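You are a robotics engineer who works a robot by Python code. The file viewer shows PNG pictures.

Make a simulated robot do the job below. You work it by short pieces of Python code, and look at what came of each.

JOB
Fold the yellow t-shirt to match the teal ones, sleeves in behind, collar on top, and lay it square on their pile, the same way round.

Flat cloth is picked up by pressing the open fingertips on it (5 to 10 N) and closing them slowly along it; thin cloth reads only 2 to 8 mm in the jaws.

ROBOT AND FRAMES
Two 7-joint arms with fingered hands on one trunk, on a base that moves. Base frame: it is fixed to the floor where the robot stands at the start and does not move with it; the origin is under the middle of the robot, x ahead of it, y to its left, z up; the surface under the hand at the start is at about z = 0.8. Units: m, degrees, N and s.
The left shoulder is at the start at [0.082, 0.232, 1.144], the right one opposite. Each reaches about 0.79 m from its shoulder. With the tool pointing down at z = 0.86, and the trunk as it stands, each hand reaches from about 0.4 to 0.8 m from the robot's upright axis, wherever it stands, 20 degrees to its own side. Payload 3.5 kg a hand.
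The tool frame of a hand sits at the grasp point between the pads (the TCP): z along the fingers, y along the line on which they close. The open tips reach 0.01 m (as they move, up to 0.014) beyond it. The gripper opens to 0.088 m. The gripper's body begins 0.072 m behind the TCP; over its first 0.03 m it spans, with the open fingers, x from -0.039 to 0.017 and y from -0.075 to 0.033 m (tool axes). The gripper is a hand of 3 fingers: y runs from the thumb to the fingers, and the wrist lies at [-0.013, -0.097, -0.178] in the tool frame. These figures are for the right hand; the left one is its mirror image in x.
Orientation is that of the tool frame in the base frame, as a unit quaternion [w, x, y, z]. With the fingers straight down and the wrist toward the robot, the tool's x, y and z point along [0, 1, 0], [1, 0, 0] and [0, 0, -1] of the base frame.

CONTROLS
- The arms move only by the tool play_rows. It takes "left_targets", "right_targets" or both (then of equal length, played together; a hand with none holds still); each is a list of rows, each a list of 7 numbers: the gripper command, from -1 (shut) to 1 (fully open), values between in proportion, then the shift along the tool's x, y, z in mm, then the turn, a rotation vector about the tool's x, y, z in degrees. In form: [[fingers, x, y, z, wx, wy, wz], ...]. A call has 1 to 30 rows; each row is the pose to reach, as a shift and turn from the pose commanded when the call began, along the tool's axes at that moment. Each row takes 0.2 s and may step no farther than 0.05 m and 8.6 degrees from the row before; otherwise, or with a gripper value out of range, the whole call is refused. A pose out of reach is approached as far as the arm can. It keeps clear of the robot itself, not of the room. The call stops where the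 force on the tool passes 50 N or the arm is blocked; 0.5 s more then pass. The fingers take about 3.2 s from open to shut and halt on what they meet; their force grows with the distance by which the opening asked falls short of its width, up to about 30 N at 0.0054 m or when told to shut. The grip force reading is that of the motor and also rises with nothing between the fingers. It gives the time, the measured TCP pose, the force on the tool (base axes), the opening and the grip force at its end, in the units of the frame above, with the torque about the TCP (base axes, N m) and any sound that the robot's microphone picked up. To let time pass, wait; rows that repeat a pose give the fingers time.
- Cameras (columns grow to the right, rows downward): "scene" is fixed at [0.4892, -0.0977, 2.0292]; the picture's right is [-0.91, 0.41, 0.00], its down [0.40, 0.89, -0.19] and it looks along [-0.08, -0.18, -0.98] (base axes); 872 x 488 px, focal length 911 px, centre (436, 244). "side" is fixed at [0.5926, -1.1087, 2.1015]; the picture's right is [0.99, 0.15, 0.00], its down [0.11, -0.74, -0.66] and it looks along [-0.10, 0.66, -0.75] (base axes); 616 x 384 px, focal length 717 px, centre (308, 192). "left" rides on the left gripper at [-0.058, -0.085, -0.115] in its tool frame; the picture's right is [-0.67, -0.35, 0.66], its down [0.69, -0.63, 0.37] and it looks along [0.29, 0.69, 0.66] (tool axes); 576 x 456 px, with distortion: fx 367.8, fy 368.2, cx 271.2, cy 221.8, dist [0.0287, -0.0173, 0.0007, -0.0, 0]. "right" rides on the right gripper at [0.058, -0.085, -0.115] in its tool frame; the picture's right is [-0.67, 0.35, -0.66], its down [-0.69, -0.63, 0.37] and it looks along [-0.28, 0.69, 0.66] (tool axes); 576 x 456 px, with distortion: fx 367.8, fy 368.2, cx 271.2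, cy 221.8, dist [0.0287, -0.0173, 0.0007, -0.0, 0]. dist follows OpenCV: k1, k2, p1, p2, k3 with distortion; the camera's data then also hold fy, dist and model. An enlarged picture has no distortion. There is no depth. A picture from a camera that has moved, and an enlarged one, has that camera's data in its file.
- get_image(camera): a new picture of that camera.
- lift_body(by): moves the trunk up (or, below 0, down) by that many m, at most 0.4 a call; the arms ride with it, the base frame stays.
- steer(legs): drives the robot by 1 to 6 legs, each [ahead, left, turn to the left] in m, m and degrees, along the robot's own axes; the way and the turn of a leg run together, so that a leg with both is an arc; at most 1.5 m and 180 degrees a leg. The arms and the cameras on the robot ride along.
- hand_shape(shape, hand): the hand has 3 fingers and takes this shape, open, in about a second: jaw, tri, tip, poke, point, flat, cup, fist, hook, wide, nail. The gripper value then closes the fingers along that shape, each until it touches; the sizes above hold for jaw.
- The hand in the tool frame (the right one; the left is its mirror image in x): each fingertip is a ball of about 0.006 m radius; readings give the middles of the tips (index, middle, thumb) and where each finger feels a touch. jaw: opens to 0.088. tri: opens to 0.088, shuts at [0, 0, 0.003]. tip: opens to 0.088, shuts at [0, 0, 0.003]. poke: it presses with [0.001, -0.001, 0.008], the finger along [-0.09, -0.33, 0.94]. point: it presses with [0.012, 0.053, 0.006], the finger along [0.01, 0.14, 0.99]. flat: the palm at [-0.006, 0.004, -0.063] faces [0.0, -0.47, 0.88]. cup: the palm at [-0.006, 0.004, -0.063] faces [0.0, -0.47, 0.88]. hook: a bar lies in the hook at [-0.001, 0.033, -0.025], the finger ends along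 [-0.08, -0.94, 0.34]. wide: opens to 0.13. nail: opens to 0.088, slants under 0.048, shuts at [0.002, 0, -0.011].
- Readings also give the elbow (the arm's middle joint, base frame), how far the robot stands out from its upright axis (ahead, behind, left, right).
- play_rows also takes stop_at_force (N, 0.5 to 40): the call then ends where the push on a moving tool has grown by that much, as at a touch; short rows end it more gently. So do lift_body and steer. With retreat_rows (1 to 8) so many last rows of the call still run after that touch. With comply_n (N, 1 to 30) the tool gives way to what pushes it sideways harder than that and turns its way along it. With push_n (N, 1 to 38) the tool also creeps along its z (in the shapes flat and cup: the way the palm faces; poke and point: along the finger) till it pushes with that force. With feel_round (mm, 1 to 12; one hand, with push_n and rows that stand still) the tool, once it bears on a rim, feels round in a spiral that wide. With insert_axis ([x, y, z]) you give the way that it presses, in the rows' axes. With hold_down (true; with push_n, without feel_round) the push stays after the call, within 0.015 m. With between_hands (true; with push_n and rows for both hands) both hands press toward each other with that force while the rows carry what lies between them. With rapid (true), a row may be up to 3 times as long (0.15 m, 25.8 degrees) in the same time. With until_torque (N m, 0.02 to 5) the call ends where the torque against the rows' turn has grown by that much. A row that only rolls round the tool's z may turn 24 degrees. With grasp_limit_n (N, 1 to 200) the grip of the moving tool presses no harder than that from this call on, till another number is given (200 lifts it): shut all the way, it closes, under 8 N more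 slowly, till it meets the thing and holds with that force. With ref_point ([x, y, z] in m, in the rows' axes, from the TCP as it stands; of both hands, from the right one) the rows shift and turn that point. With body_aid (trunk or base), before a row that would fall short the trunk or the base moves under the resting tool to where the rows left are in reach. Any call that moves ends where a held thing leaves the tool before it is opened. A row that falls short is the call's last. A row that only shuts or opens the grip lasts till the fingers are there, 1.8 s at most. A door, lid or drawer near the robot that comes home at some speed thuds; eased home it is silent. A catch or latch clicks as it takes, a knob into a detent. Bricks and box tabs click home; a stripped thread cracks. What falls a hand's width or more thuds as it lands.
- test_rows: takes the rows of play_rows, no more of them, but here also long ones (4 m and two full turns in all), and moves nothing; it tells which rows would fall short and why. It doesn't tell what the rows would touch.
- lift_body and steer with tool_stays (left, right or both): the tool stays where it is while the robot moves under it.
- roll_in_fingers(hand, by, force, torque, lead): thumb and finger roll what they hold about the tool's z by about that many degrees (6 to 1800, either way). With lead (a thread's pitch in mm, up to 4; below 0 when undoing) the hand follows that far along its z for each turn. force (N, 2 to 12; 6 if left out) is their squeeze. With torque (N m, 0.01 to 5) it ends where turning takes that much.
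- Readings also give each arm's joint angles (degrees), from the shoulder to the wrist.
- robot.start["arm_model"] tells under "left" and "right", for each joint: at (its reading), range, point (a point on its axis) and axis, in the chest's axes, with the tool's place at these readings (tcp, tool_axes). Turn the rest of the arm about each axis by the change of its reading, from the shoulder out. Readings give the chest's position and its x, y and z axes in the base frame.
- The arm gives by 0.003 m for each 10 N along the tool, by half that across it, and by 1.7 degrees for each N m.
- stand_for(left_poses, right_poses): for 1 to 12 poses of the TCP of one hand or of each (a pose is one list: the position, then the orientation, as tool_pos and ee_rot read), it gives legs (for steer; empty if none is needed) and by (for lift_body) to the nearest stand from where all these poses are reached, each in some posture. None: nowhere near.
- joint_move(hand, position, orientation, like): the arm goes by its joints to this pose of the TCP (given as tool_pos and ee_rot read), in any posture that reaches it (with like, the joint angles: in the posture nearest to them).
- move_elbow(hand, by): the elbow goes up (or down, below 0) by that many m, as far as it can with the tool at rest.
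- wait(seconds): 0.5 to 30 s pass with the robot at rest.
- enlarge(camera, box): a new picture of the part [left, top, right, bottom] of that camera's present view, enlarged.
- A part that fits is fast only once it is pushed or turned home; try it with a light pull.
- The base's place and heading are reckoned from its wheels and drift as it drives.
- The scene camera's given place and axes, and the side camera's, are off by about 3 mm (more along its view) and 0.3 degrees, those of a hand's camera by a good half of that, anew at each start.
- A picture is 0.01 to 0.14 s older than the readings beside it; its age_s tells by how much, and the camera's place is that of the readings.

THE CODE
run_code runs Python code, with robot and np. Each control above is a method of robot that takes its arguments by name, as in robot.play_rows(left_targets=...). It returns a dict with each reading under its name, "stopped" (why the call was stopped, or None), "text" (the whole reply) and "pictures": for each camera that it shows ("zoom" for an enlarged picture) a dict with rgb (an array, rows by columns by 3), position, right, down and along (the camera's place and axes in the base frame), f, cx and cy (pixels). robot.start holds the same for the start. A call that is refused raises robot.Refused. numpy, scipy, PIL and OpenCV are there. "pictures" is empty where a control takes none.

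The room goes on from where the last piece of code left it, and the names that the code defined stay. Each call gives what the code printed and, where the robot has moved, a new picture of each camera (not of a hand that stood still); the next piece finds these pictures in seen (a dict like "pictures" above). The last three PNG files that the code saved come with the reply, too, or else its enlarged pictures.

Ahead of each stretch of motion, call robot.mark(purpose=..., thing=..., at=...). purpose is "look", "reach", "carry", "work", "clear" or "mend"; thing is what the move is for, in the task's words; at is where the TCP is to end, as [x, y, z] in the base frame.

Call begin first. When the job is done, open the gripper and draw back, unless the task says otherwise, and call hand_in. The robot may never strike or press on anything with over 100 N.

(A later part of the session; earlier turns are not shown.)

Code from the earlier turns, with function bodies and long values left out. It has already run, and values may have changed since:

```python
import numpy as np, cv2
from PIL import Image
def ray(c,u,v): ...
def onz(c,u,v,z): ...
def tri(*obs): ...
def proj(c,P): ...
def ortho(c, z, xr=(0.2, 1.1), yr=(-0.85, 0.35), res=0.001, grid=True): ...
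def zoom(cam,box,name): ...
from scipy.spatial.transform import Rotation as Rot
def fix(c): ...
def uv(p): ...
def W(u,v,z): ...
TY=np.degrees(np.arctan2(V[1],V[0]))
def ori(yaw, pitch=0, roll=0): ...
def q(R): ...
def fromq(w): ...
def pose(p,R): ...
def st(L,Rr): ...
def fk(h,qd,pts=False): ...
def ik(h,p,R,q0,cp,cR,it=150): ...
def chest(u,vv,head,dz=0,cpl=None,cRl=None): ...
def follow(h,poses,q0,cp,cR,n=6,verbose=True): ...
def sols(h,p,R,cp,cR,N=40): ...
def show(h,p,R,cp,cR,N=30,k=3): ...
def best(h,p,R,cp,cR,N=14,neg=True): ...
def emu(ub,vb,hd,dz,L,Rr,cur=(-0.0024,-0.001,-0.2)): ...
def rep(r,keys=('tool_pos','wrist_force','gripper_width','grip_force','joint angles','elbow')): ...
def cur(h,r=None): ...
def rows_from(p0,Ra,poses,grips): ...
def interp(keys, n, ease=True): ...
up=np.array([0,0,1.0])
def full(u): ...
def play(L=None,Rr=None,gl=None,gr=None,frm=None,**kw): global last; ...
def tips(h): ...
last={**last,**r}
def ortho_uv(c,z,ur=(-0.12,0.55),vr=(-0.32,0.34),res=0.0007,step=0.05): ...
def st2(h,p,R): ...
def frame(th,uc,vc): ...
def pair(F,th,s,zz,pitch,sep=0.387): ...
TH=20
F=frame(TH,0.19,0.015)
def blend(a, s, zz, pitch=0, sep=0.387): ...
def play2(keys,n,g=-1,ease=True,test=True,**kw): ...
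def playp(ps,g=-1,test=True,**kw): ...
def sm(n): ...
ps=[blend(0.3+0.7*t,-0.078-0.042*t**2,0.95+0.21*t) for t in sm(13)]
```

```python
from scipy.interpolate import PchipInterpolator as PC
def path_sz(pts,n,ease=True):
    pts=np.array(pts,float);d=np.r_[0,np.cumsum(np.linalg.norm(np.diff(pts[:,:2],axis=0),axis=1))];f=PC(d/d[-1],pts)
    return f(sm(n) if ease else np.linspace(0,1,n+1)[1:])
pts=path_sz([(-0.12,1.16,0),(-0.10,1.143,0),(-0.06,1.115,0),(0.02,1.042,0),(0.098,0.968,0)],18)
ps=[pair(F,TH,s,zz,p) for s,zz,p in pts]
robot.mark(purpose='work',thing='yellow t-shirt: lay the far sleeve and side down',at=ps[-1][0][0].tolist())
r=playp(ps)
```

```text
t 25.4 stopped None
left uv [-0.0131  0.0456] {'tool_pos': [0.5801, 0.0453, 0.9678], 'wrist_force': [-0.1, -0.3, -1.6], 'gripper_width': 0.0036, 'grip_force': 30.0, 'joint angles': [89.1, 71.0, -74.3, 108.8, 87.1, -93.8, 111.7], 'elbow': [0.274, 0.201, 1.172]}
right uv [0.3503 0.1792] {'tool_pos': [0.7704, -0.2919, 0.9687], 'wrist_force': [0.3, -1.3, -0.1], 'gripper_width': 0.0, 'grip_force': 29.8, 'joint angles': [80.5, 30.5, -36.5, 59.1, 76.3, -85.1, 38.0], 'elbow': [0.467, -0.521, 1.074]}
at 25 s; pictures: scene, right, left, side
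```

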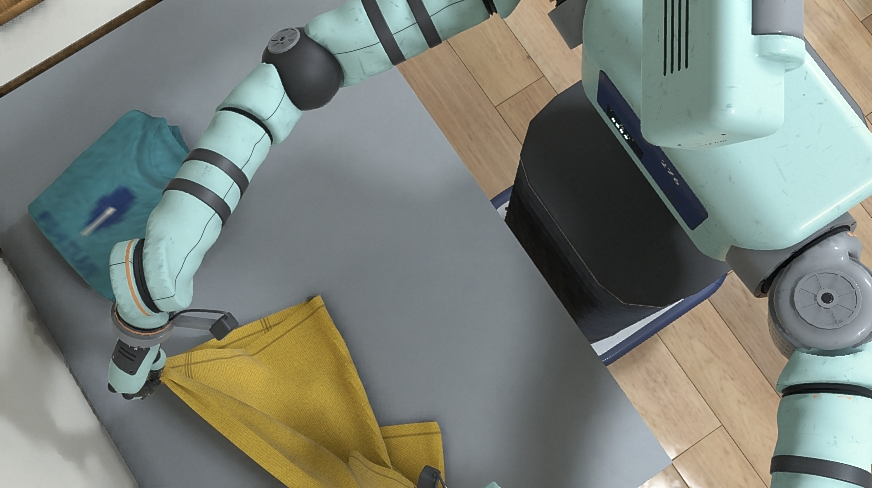

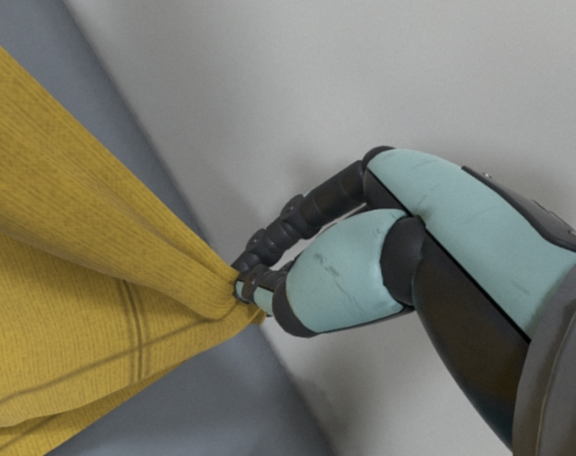

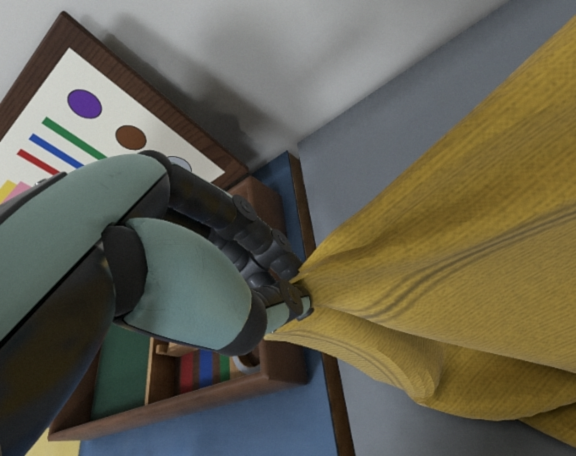

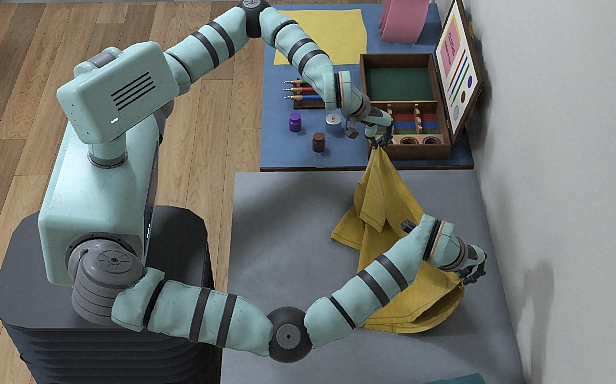

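```python
print(last['right_fingertips'])
def ortho_F(c,z,Fr=None,er=(-0.3,0.3),sr=(-0.2,0.22),res=0.0006,step=0.05):
    cc_,e,d=Fr or F
    es=np.arange(er[0],er[1],res);ss=np.arange(sr[1],sr[0],-res)
    Sv,Ev=np.meshgrid(ss,es,indexing='ij')
    P=cc_+Ev[...,None]*e+Sv[...,None]*d;P[...,2]=z
    m=proj(fix(c),P).astype(np.float32)
    im=cv2.remap(np.ascontiguousarray(c['rgb']),m[...,0]-0.5,m[...,1]-0.5,cv2.INTER_CUBIC);ov=im.copy()
    for x in np.arange(np.ceil(sr[0]/step)*step,sr[1],step):
        r=int(round((sr[1]-x)/res));cv2.line(ov,(0,r),(im.shape[1],r),(255,255,255),1)
        for i in(im,ov):cv2.putText(i,'%.2f'%x,(2,r-2),0,0.4,(255,0,0),1)
    for y in np.arange(np.ceil(er[0]/step)*step,er[1],step):
        k=int(round((y-er[0])/res));cv2.line(ov,(k,0),(k,im.shape[0]),(255,255,255),1)
        for i in(im,ov):cv2.putText(i,'%.2f'%y,(k+2,12),0,0.4,(255,0,0),1)
    return cv2.addWeighted(im,0.65,ov,0.35,0)
def es(p,Fr=None):
    c,e,d=Fr or F;x=np.asarray(p)-c;return np.array([x@e,x@d,p[2]]).round(4)
za=zoom('side',[310,130,510,345],'a.png')
zb2=fix(zoom('scene',[130,270,480,488],'b.png'))
Image.fromarray(np.vstack([ortho_F(zb2,0.804,sr=(-0.12,0.16)),ortho_F(za,0.804,sr=(-0.12,0.16))])).save('c.png')
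```

```text
[[0.0052, 0.0073, 0.0033], [-0.0106, 0.001, -0.0001], [0.0016, 0.0016, -0.001]]
at 26 s; pictures: a.png, b.png, c.png
```

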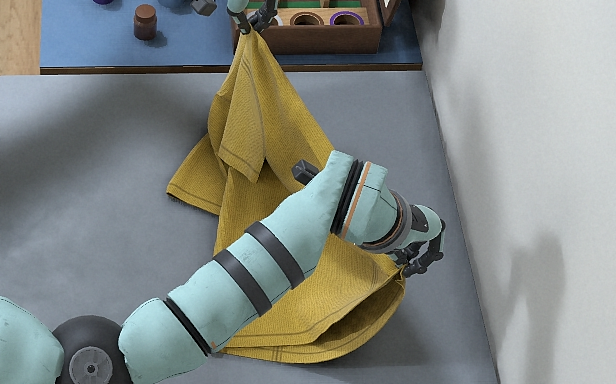

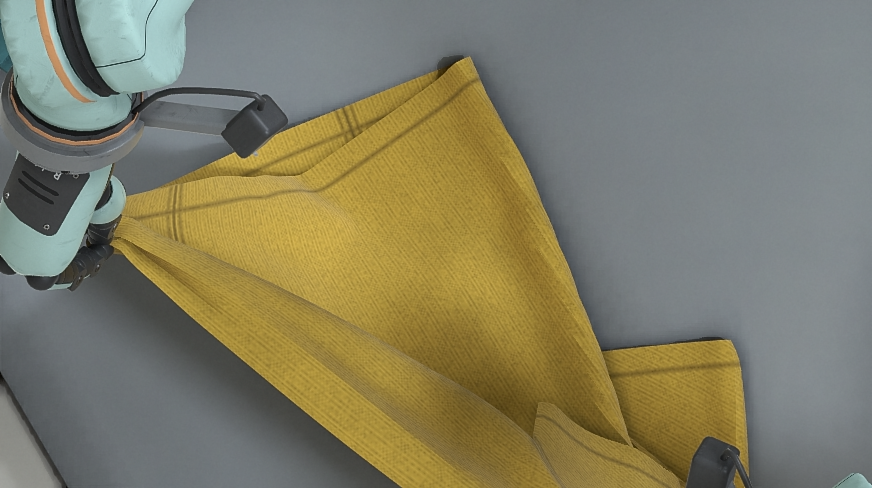

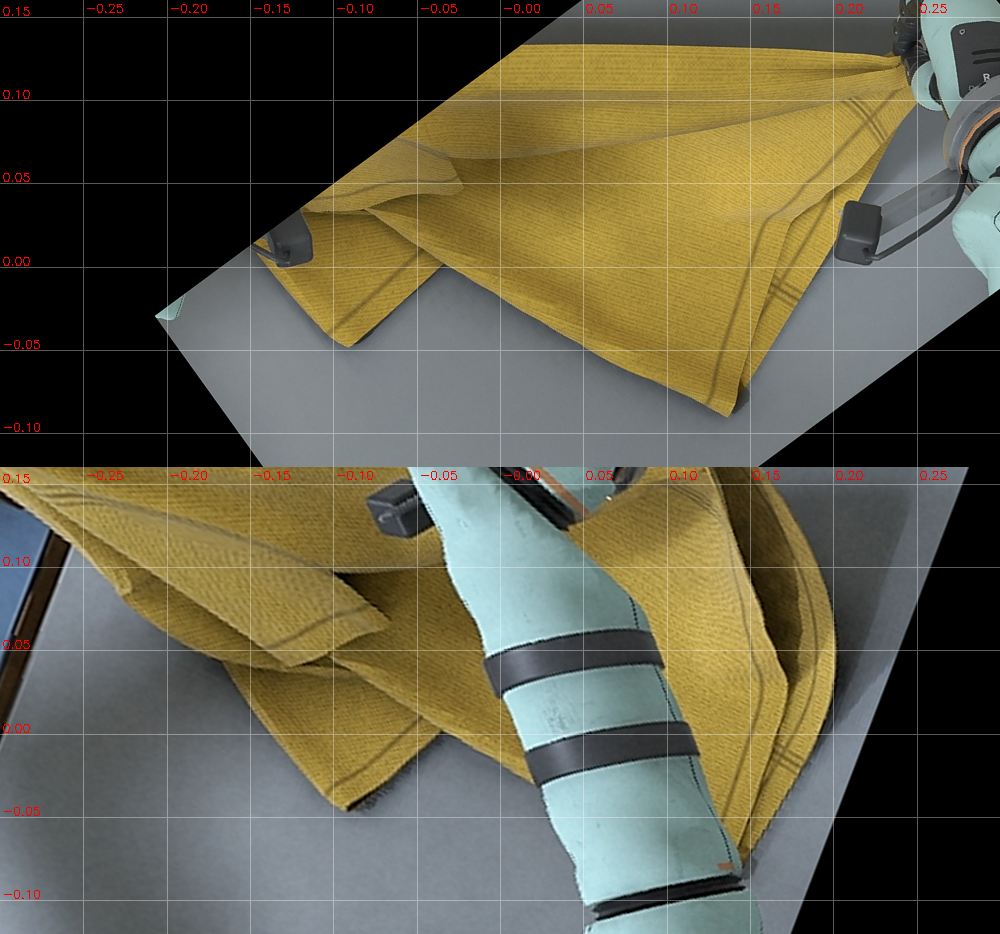

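```python
def pairm(th,um,vm,zz,pitch,sep=0.388):
    d=Rot.from_euler('z',TY+th,degrees=True).apply([1,0,0]);e=np.array([d[1],-d[0],0]);m=W(um,vm,zz)
    return (m-sep/2*e,ori(TY+th,pitch)),(m+sep/2*e,ori(TY+th,pitch))
m0=uv((cur('left')[0]+cur('right')[0])/2);print(m0)
th2=10;tn=np.tan(np.radians(th2))
def U_at(vm): return 0.225-(vm+0.11)*tn
ks=[pairm(15,0.17,0.14,1.07,10),pairm(th2,U_at(0.2),0.2,1.16,20),pairm(th2,U_at(0.16),0.16,1.125,20),pairm(th2,U_at(0.05),0.05,0.98,18),pairm(th2,U_at(-0.11),-0.11,0.816,15),pairm(th2,U_at(-0.125),-0.125,0.86,10)]
r=robot.test_rows(left_targets=rows_from(*cur('left'),[k[0] for k in ks],-1),right_targets=rows_from(*cur('right'),[k[1] for k in ks],-1));print(r['text'])
print([(uv(k[0][0]).round(3).tolist(),uv(k[1][0]).round(3).tolist()) for k in ks])
```

```text
[0.1686 0.1124]
left hand would fall short: row 6 (row 6: joint 4 at its end (1 is at the shoulder); short by 0.044 m and 5.0 degrees; the last pose is in reach with the trunk moved by 0.05 m; with body_aid the robot looks for a place from which the rows are in reach)
left fingertips at the last pose, as now bent (base frame): [[0.396, -0.039, 0.858], [0.39, -0.026, 0.859], [0.383, -0.039, 0.858]]
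right fingertips at the last pose, as now bent (base frame): [[0.52, -0.397, 0.859], [0.519, -0.414, 0.861], [0.515, -0.403, 0.861]]
[([-0.017, 0.09], [0.357, 0.19]), ([-0.021, 0.166], [0.361, 0.234]), ([-0.014, 0.126], [0.368, 0.194]), ([0.006, 0.016], [0.388, 0.084]), ([0.034, -0.144], [0.416, -0.076]), ([0.037, -0.159], [0.419, -0.091])]
at 26 s; pictures: scene, side
```

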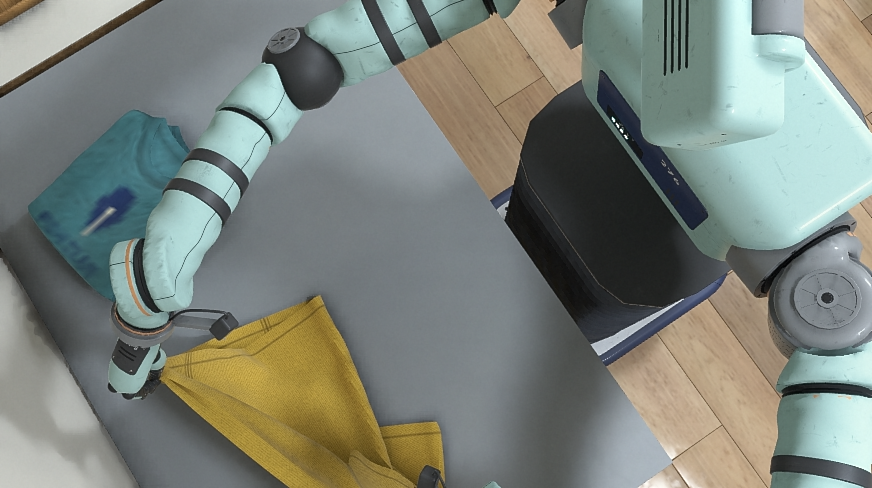

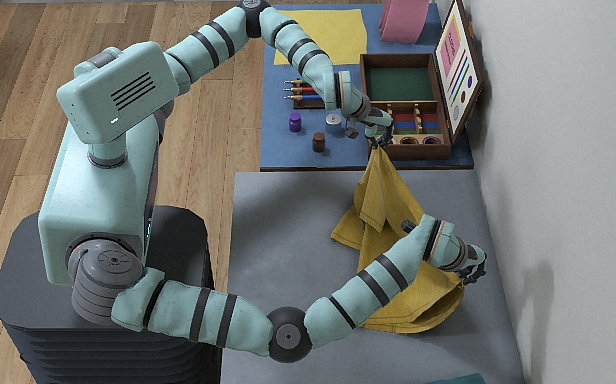

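```python
def U_at(vm): return 0.24-(vm+0.11)*tn
keys=[pairm(16,0.175,0.125,1.07,8),pairm(th2,U_at(0.2),0.195,1.165,18)]
robot.mark(purpose='mend',thing='yellow t-shirt: hang it straight again, as the laid side lay skewed',at=keys[-1][0][0].tolist())
r=play2(keys,14)
```

```text
t 29.0 stopped None
left uv [-0.0042  0.161 ] {'tool_pos': [0.6954, 0.055, 1.1659], 'wrist_force': [-1.0, 0.3, -1.7], 'gripper_width': 0.0036, 'grip_force': 30.1, 'joint angles': [102.5, 62.0, -63.6, 82.1, 82.7, -88.4, 81.1], 'elbow': [0.312, 0.157, 1.218]}
right uv [0.3765 0.2289] {'tool_pos': [0.8236, -0.3098, 1.1653], 'wrist_force': [-2.1, 0.1, -2.0], 'gripper_width': 0.0, 'grip_force': 29.4, 'joint angles': [97.3, 33.3, -32.0, 50.5, 69.0, -81.8, 40.8], 'elbow': [0.472, -0.508, 1.168]}
at 29 s; pictures: scene, right, left, side
```

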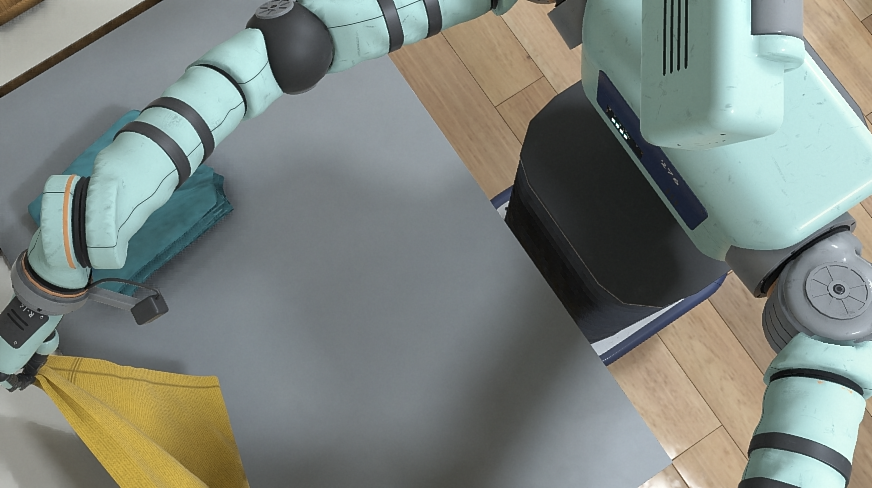

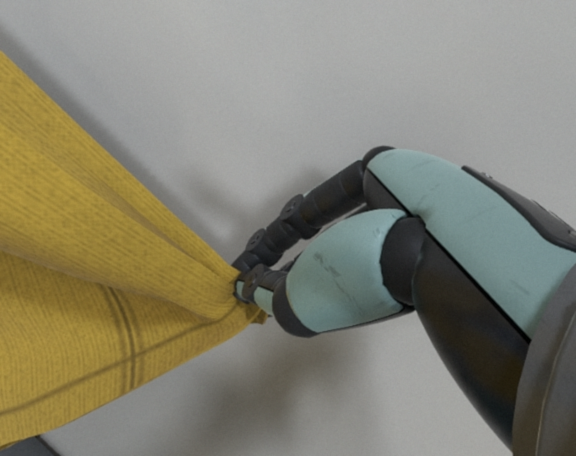

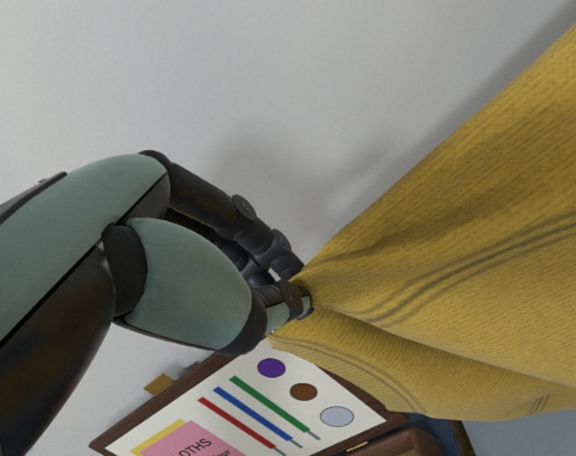

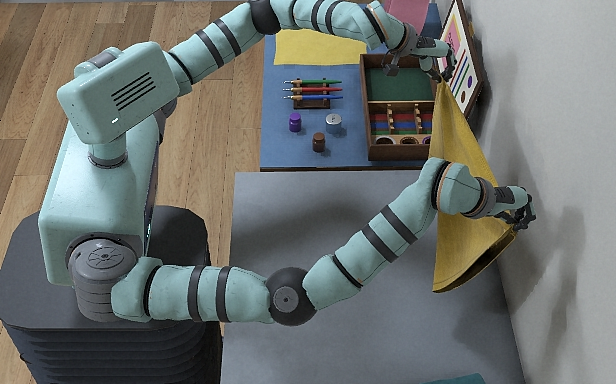

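```python
s=fix(robot.get_image(camera='scene')['pictures']['scene']);sd2=robot.get_image(camera='side')['pictures']['side']
p,e_=tri((s,218,376),(sd2,434,291));print(p,e_,uv(p))
za=zoom('side',[400,60,560,310],'a.png')
```

```text
[ 0.7241 -0.2674  0.882 ] [0.0026, 0.0026] [0.3186 0.1375]
at 31 s; pictures: a.png
```

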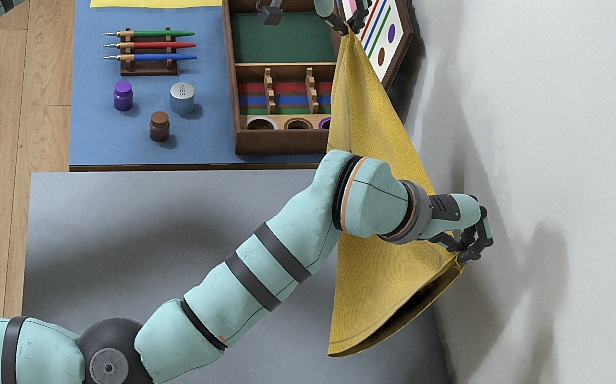

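```python
r=robot.wait(seconds=1.5)
s=fix(robot.get_image(camera='scene')['pictures']['scene']);sd2=robot.get_image(camera='side')['pictures']['side']
Image.fromarray(s['rgb']).save('a.png')
za=zoom('side',[400,60,560,310],'b.png')
```

```text
at 32 s; pictures: scene, side, a.png, b.png
```

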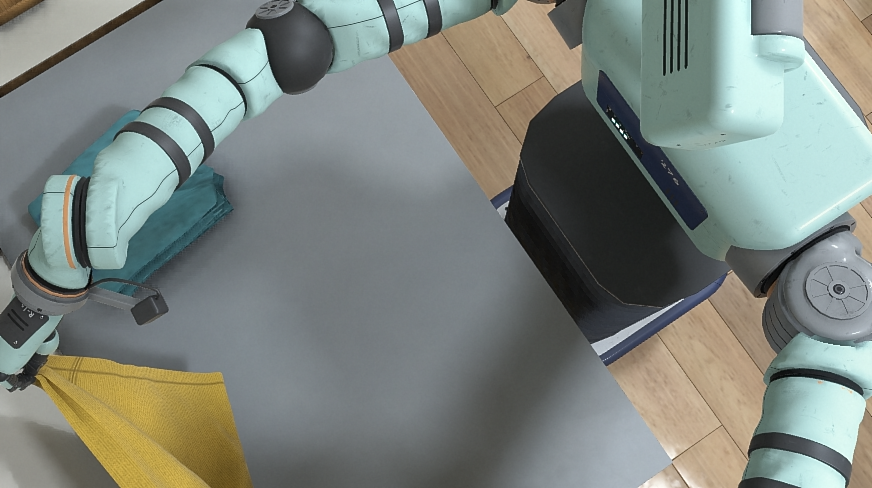

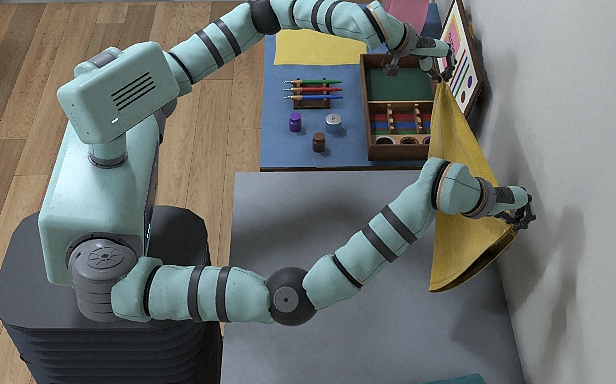

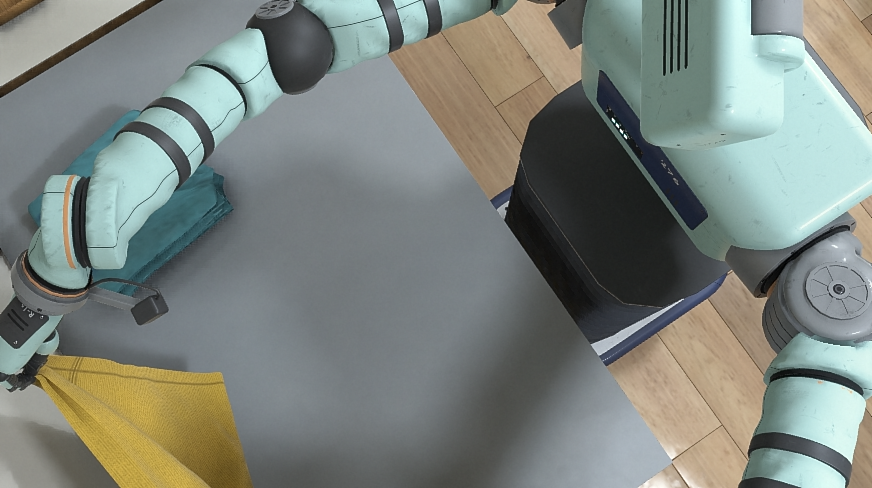

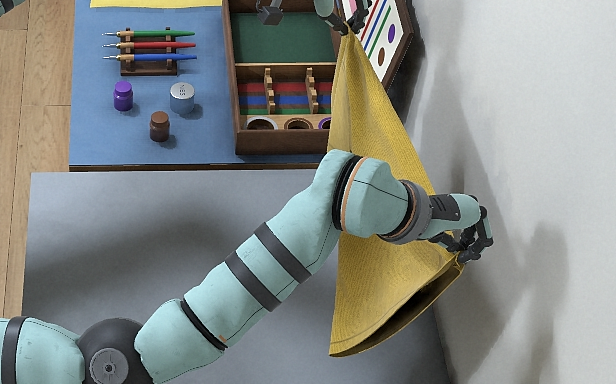

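```python
keys=[pairm(th2,U_at(0.172),0.172,1.115,18),pairm(th2,U_at(0.135),0.135,1.035,18)]
robot.mark(purpose='work',thing='yellow t-shirt: lay it face up with the near side tucked under',at=pairm(th2,U_at(-0.228),-0.228,0.816,18)[0][0].tolist())
r=play2(keys,8)
r=robot.steer(legs=[[-0.138,-0.0255,0]]);last={**last,**r};rep(r);print(r['robot x, y, heading'],uv(r['robot x, y, heading']))
```

```text
t 34.4 stopped None
left uv [0.006  0.1012] {'tool_pos': [0.6381, 0.0353, 1.0344], 'wrist_force': [0.5, -0.2, -1.6], 'gripper_width': 0.0036, 'grip_force': 30.0, 'joint angles': [89.2, 69.2, -68.7, 107.4, 69.0, -86.3, 102.2], 'elbow': [0.282, 0.196, 1.172]}
right uv [0.3871 0.1675] {'tool_pos': [0.7647, -0.3302, 1.0351], 'wrist_force': [-0.2, -0.5, -0.6], 'gripper_width': 0.0, 'grip_force': 30.1, 'joint angles': [73.0, 41.4, -32.8, 84.5, 62.6, -83.0, 57.2], 'elbow': [0.453, -0.589, 1.06]}
t 36.4 stopped None
left uv [ 0.0328 -0.0377] {'tool_pos': [0.5053, -0.0134, 1.0345], 'wrist_force': [0.7, 0.7, -2.1], 'gripper_width': 0.0036, 'grip_force': 30.7, 'joint angles': [89.2, 69.1, -68.8, 107.2, 69.0, -86.2, 102.1], 'elbow': [0.15, 0.148, 1.172]}
right uv [0.4139 0.0276] {'tool_pos': [0.631, -0.3791, 1.0344], 'wrist_force': [-1.4, -1.4, -1.5], 'gripper_width': 0.0, 'grip_force': 30.2, 'joint angles': [73.0, 41.3, -32.8, 84.3, 62.6, -82.8, 57.0], 'elbow': [0.319, -0.636, 1.06]}
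[-0.0791, -0.3359, 8.6] [ 0.2572 -0.6663]
at 36 s; pictures: scene, right, left, side
```

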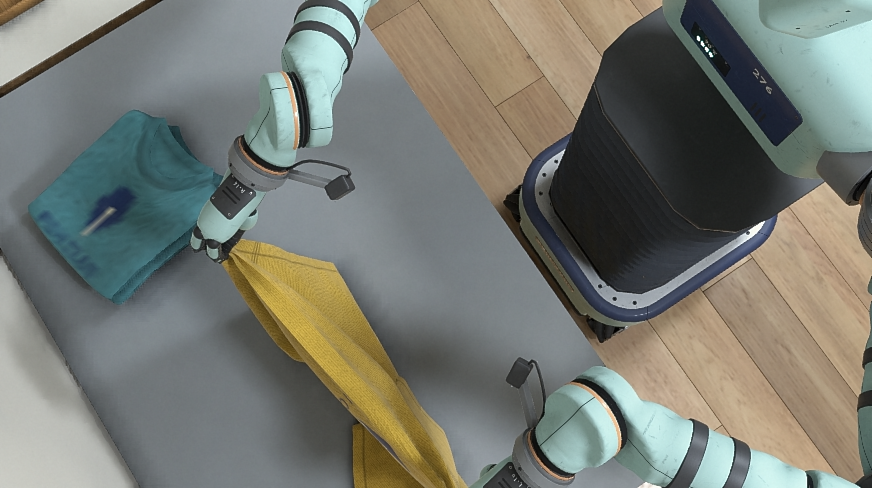

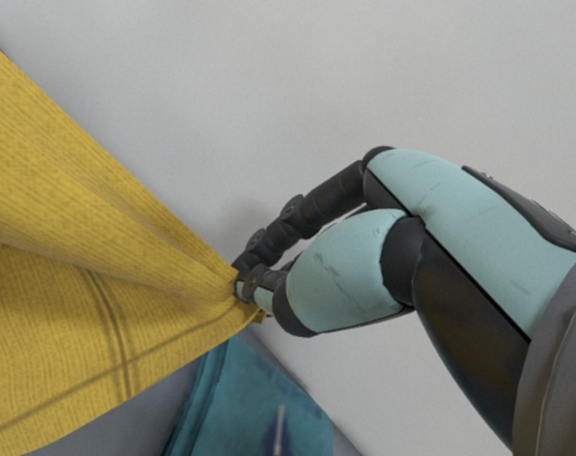

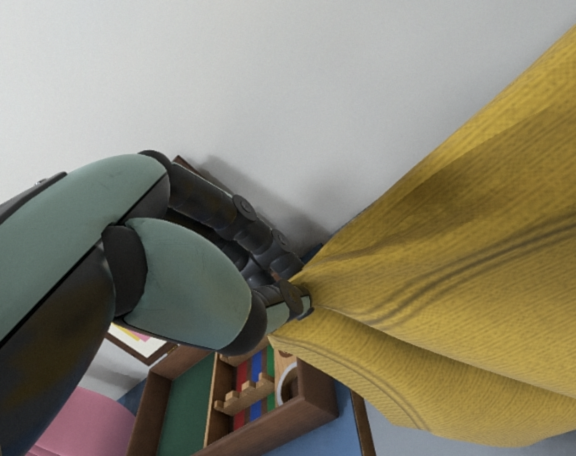

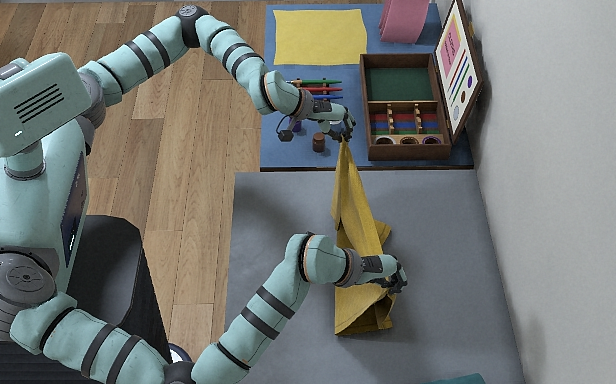

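```python
za=zoom('side',[300,200,440,350],'a.png')
zb2=fix(zoom('scene',[200,220,500,488],'b.png'))
p,e_=tri((fix(seen['scene']),333,263),(seen['side'],336,335));print(p,e_,uv(p))
```

```text
[ 0.5382 -0.3551  0.8112] [0.0013, 0.0013] [ 0.3753 -0.0601]
at 38 s; pictures: a.png, b.png
```

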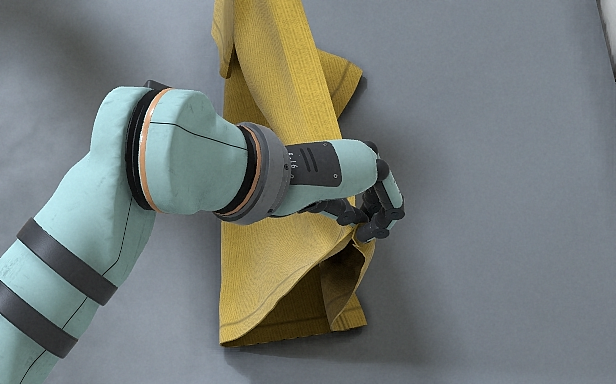

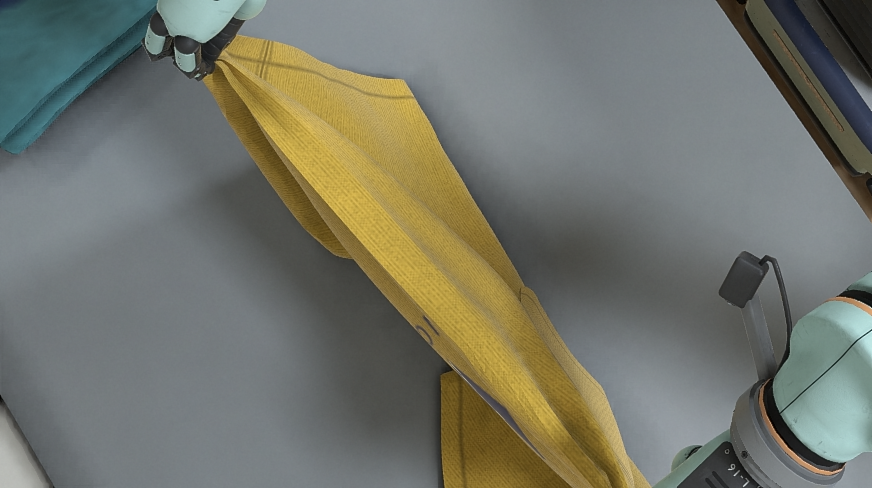

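```python
m0=uv((cur('left')[0]+cur('right')[0])/2);print(m0)
def U_at(vm): return m0[0]-(vm-m0[1])*tn
pts=path_sz([(m0[1],1.0345,18),(-0.06,0.997,18),(-0.13,0.925,19),(-0.19,0.857,21),(-0.222,0.822,22)],18)
ps=[pairm(th2,U_at(v),v,zz,p) for v,zz,p in pts]
robot.mark(purpose='work',thing='yellow t-shirt: lay it face up with the near side tucked under',at=ps[-1][0][0].tolist())
r=playp(ps)
```

```text
[ 0.2233 -0.005 ]
t 42.1 stopped None
left uv [ 0.0705 -0.2561] {'tool_pos': [0.2958, -0.0857, 0.8217], 'wrist_force': [0.4, -0.7, -1.2], 'gripper_width': 0.0036, 'grip_force': 30.5, 'joint angles': [56.4, 60.3, -86.7, 140.8, 35.0, -123.8, 151.3], 'elbow': [0.113, 0.152, 1.021]}
right uv [ 0.4525 -0.1888] {'tool_pos': [0.4236, -0.452, 0.8223], 'wrist_force': [1.4, 1.2, -1.6], 'gripper_width': 0.0, 'grip_force': 30.0, 'joint angles': [21.0, 51.5, -34.3, 128.4, 21.8, -69.9, 74.9], 'elbow': [0.138, -0.765, 0.927]}
at 42 s; pictures: scene, right, left, side
```

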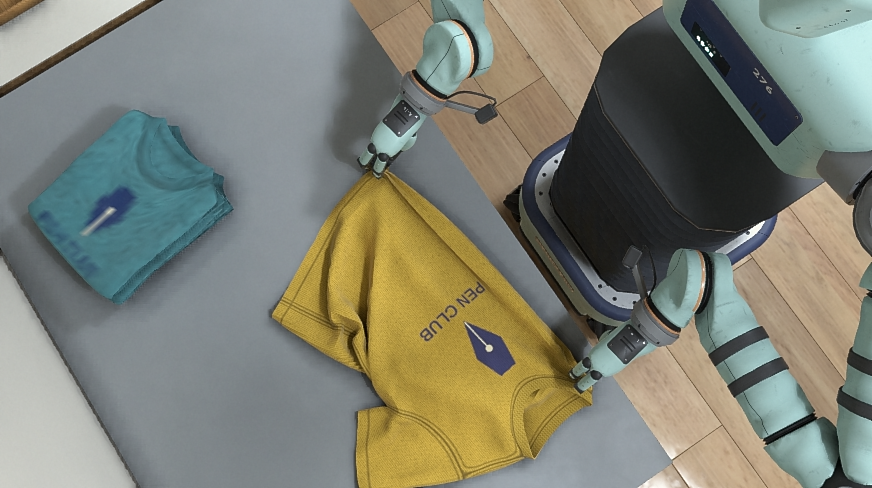

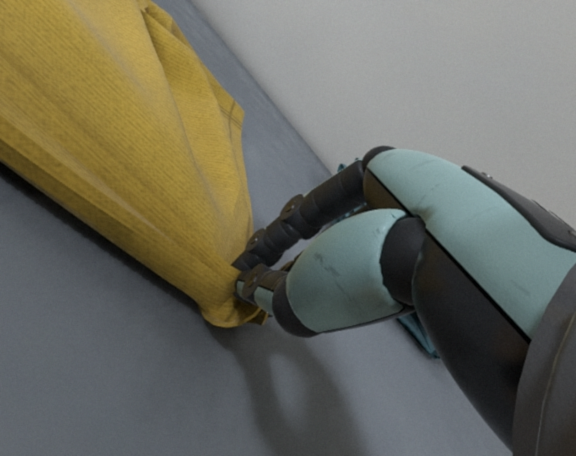

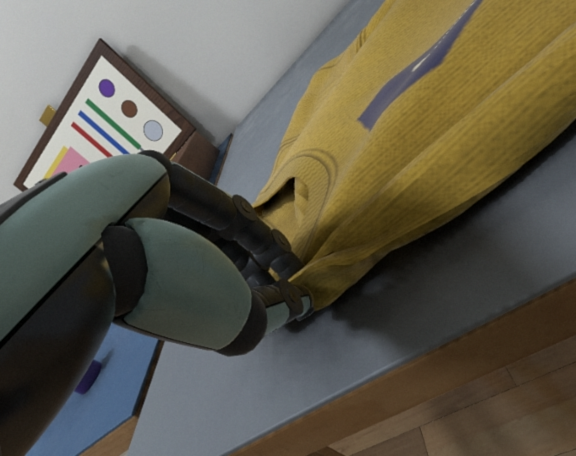

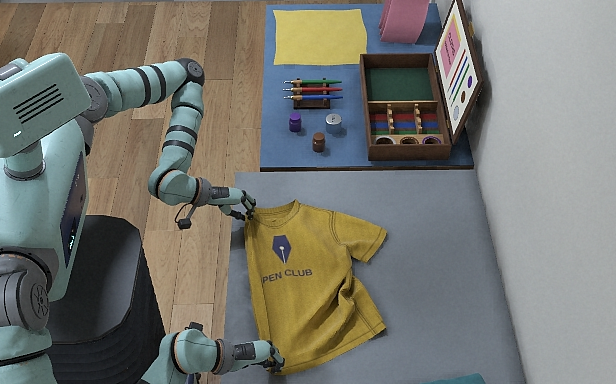

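```python
za=zoom('side',[220,180,420,384],'a.png')
zb2=fix(zoom('scene',[250,150,620,488],'b.png'))
m=(cur('left')[0]+cur('right')[0])/2
F=frame(10,*uv(m));F=(F[0]-0.0145*F[1]+0.066*F[2],F[1],F[2])
Image.fromarray(ortho_F(zb2,0.808,sr=(-0.14,0.3))).save('c.png')
```

```text
at 42 s; pictures: a.png, b.png, c.png
```

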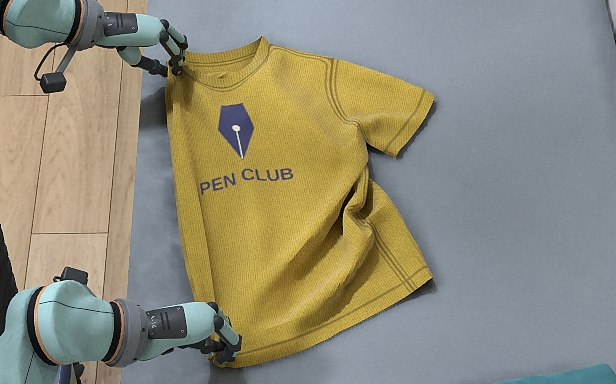

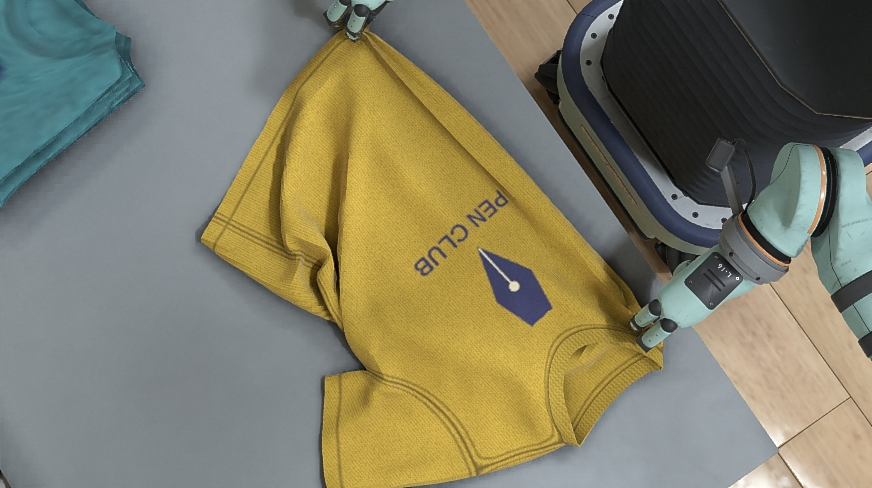

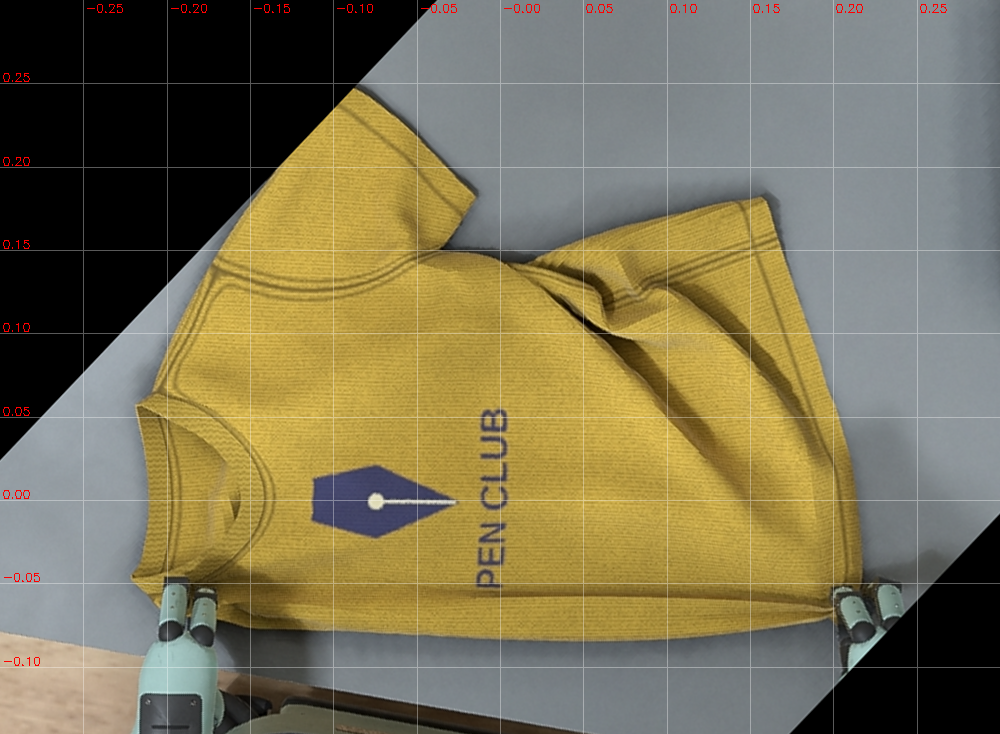

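```python
def Fp(e_,s_,zz): return F[0]+e_*F[1]+s_*F[2]+zz*up
YF=TY+10
(pL,RL),(pR,RR)=cur('left'),cur('right')
robot.mark(purpose='clear',thing='yellow t-shirt, near fold',at=(pL+0.06*up).tolist())
L=[(pL,RL)]*3+[(pL+0.004*up-0.002*F[2],RL),(pL+0.012*up-0.004*F[2],RL),(pL+0.028*up-0.002*F[2],ori(YF,17)),(pL+0.05*up+0.012*F[2],ori(YF,11)),(pL+0.065*up+0.035*F[2],ori(YF,5))]
Rr=[(pR,RR)]*3+[(pR+0.004*up-0.002*F[2],RR),(pR+0.012*up-0.004*F[2],RR),(pR+0.028*up-0.002*F[2],ori(YF,17)),(pR+0.05*up+0.012*F[2],ori(YF+2,11)),(pR+0.065*up+0.035*F[2],ori(YF+5,5))]
g=[-0.8,-0.6,-0.4,-0.3,-0.2,-0.1,0.0,0.1]
r=playp(list(zip(L,Rr)),g)
za=zoom('side',[230,290,410,384],'a.png')
zb2=fix(zoom('scene',[250,150,620,488],'b.png'))
Image.fromarray(ortho_F(zb2,0.808,sr=(-0.14,0.3))).save('b.png')
```

```text
t 45.6 stopped None
left uv [ 0.0642 -0.2209] {'tool_pos': [0.3295, -0.0739, 0.8864], 'wrist_force': [-0.4, -1.1, -1.0], 'gripper_width': 0.0471, 'grip_force': 0.0, 'joint angles': [42.6, 55.2, -39.2, 137.8, 69.6, -125.8, 120.6], 'elbow': [0.088, 0.147, 0.983]}
right uv [ 0.4466 -0.1537] {'tool_pos': [0.4573, -0.4405, 0.8874], 'wrist_force': [-0.1, -0.2, -2.1], 'gripper_width': 0.0477, 'grip_force': 0.0, 'joint angles': [44.4, 56.0, -33.7, 121.2, 66.2, -89.1, 70.3], 'elbow': [0.229, -0.747, 0.993]}
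at 46 s; pictures: scene, right, left, side, a.png, b.png
```

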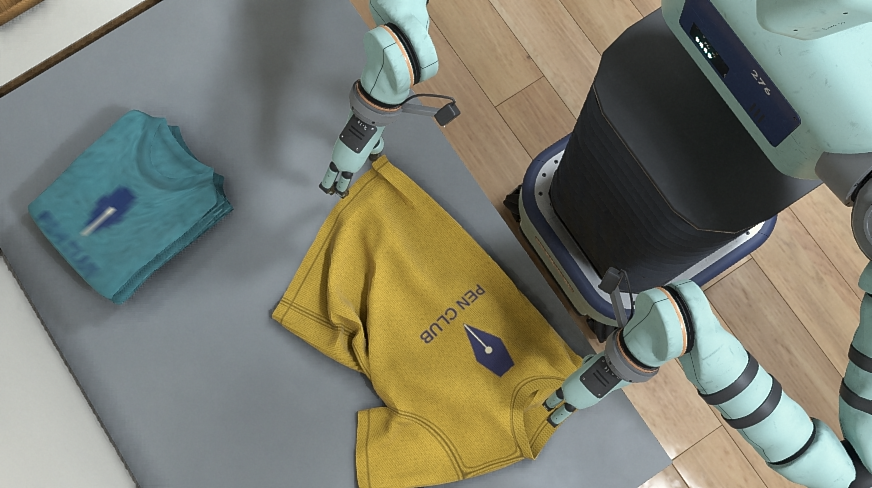

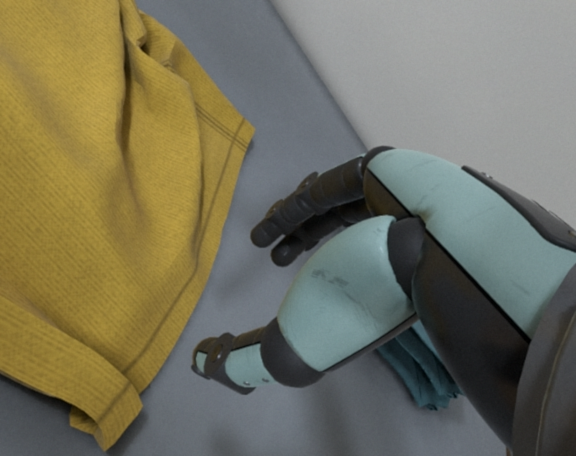

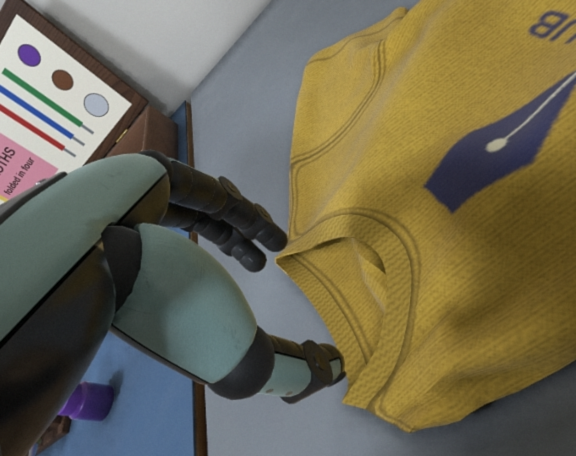

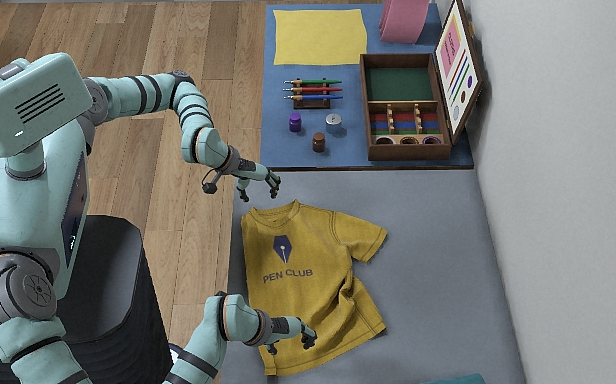

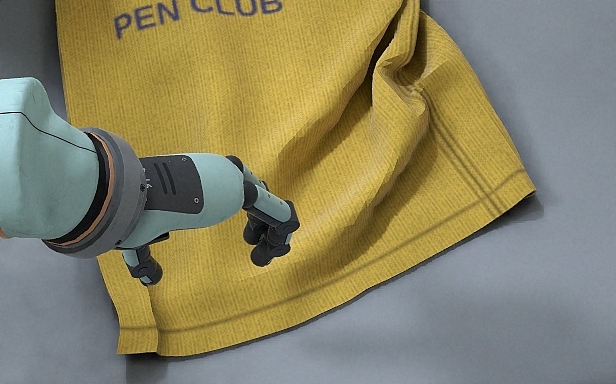

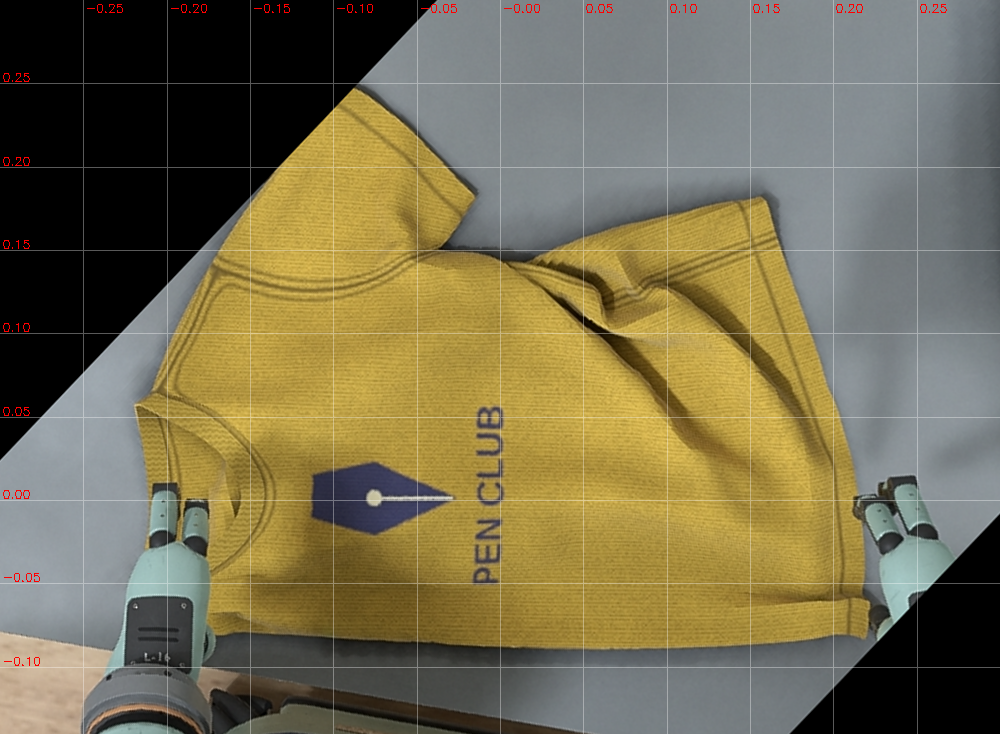

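```python
gL=0.055/0.044-1; gR=0.024/0.044-1
TL=(Fp(-0.166,0.090,0.820),ori(YF,1.5)); TR=(Fp(0.146,0.156,0.820),ori(YF+15,1.5))
L=interp([cur('left'),(TL[0]+0.05*up-0.02*F[2],TL[1]),TL],9);Rr=interp([cur('right'),(TR[0]+0.05*up-0.03*F[2],TR[1]),TR],9)
robot.mark(purpose='reach',thing='yellow t-shirt, far shoulder and far hem corner',at=TL[0].tolist())
print(robot.test_rows(left_targets=rows_from(*cur('left'),L,gL),right_targets=rows_from(*cur('right'),Rr,gR))['text'][:200])
r=play(L,Rr,gL,gR);rep(r)
def landing(names=(('left','a.png'),('right','b.png')),zl=0.804):
    for h,n in names:
        c=robot.get_image(camera=h)['pictures'][h];im=c['rgb'].copy()
        for t in tips(h):
            print(h,es(t))
            x,y=proj(c,np.r_[t[:2],zl]);cv2.circle(im,(int(x),int(y)),3,(255,0,0),-1)
        Image.fromarray(im[100:456,80:480]).resize((800,712)).save(n)
landing()
```

```text
every row is in reach
left fingertips at the last pose, as now bent (base frame): [[0.477, -0.041, 0.818], [0.472, -0.028, 0.819], [0.418, -0.057, 0.817]]
right fingertips at the last pose, as now ben
t 47.9 stopped None
left uv [ 0.0557 -0.1006] {'tool_pos': [0.4469, -0.0461, 0.8203], 'wrist_force': [-0.3, 0.0, -0.1], 'gripper_width': 0.0549, 'grip_force': 0.0, 'joint angles': [47.5, 46.4, -41.1, 104.9, 55.1, -98.1, 93.8], 'elbow': [0.123, 0.113, 0.967]}
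right uv [0.351  0.0187] {'tool_pos': [0.6121, -0.3184, 0.821], 'wrist_force': [0.8, -1.1, 0.7], 'gripper_width': 0.0224, 'grip_force': 0.2, 'joint angles': [67.6, 25.7, -42.1, 58.8, 64.9, -64.8, 29.2], 'elbow': [0.308, -0.569, 0.998]}
left [-0.1617  0.1232  0.817 ]
left [-0.1762  0.1224  0.8183]
left [-0.1667  0.0566  0.8167]
right [0.1349 0.1726 0.8184]
right [0.1482 0.1752 0.8188]
right [0.1494 0.1393 0.8175]
at 48 s; pictures: scene, right, left, side, a.png, b.png
```

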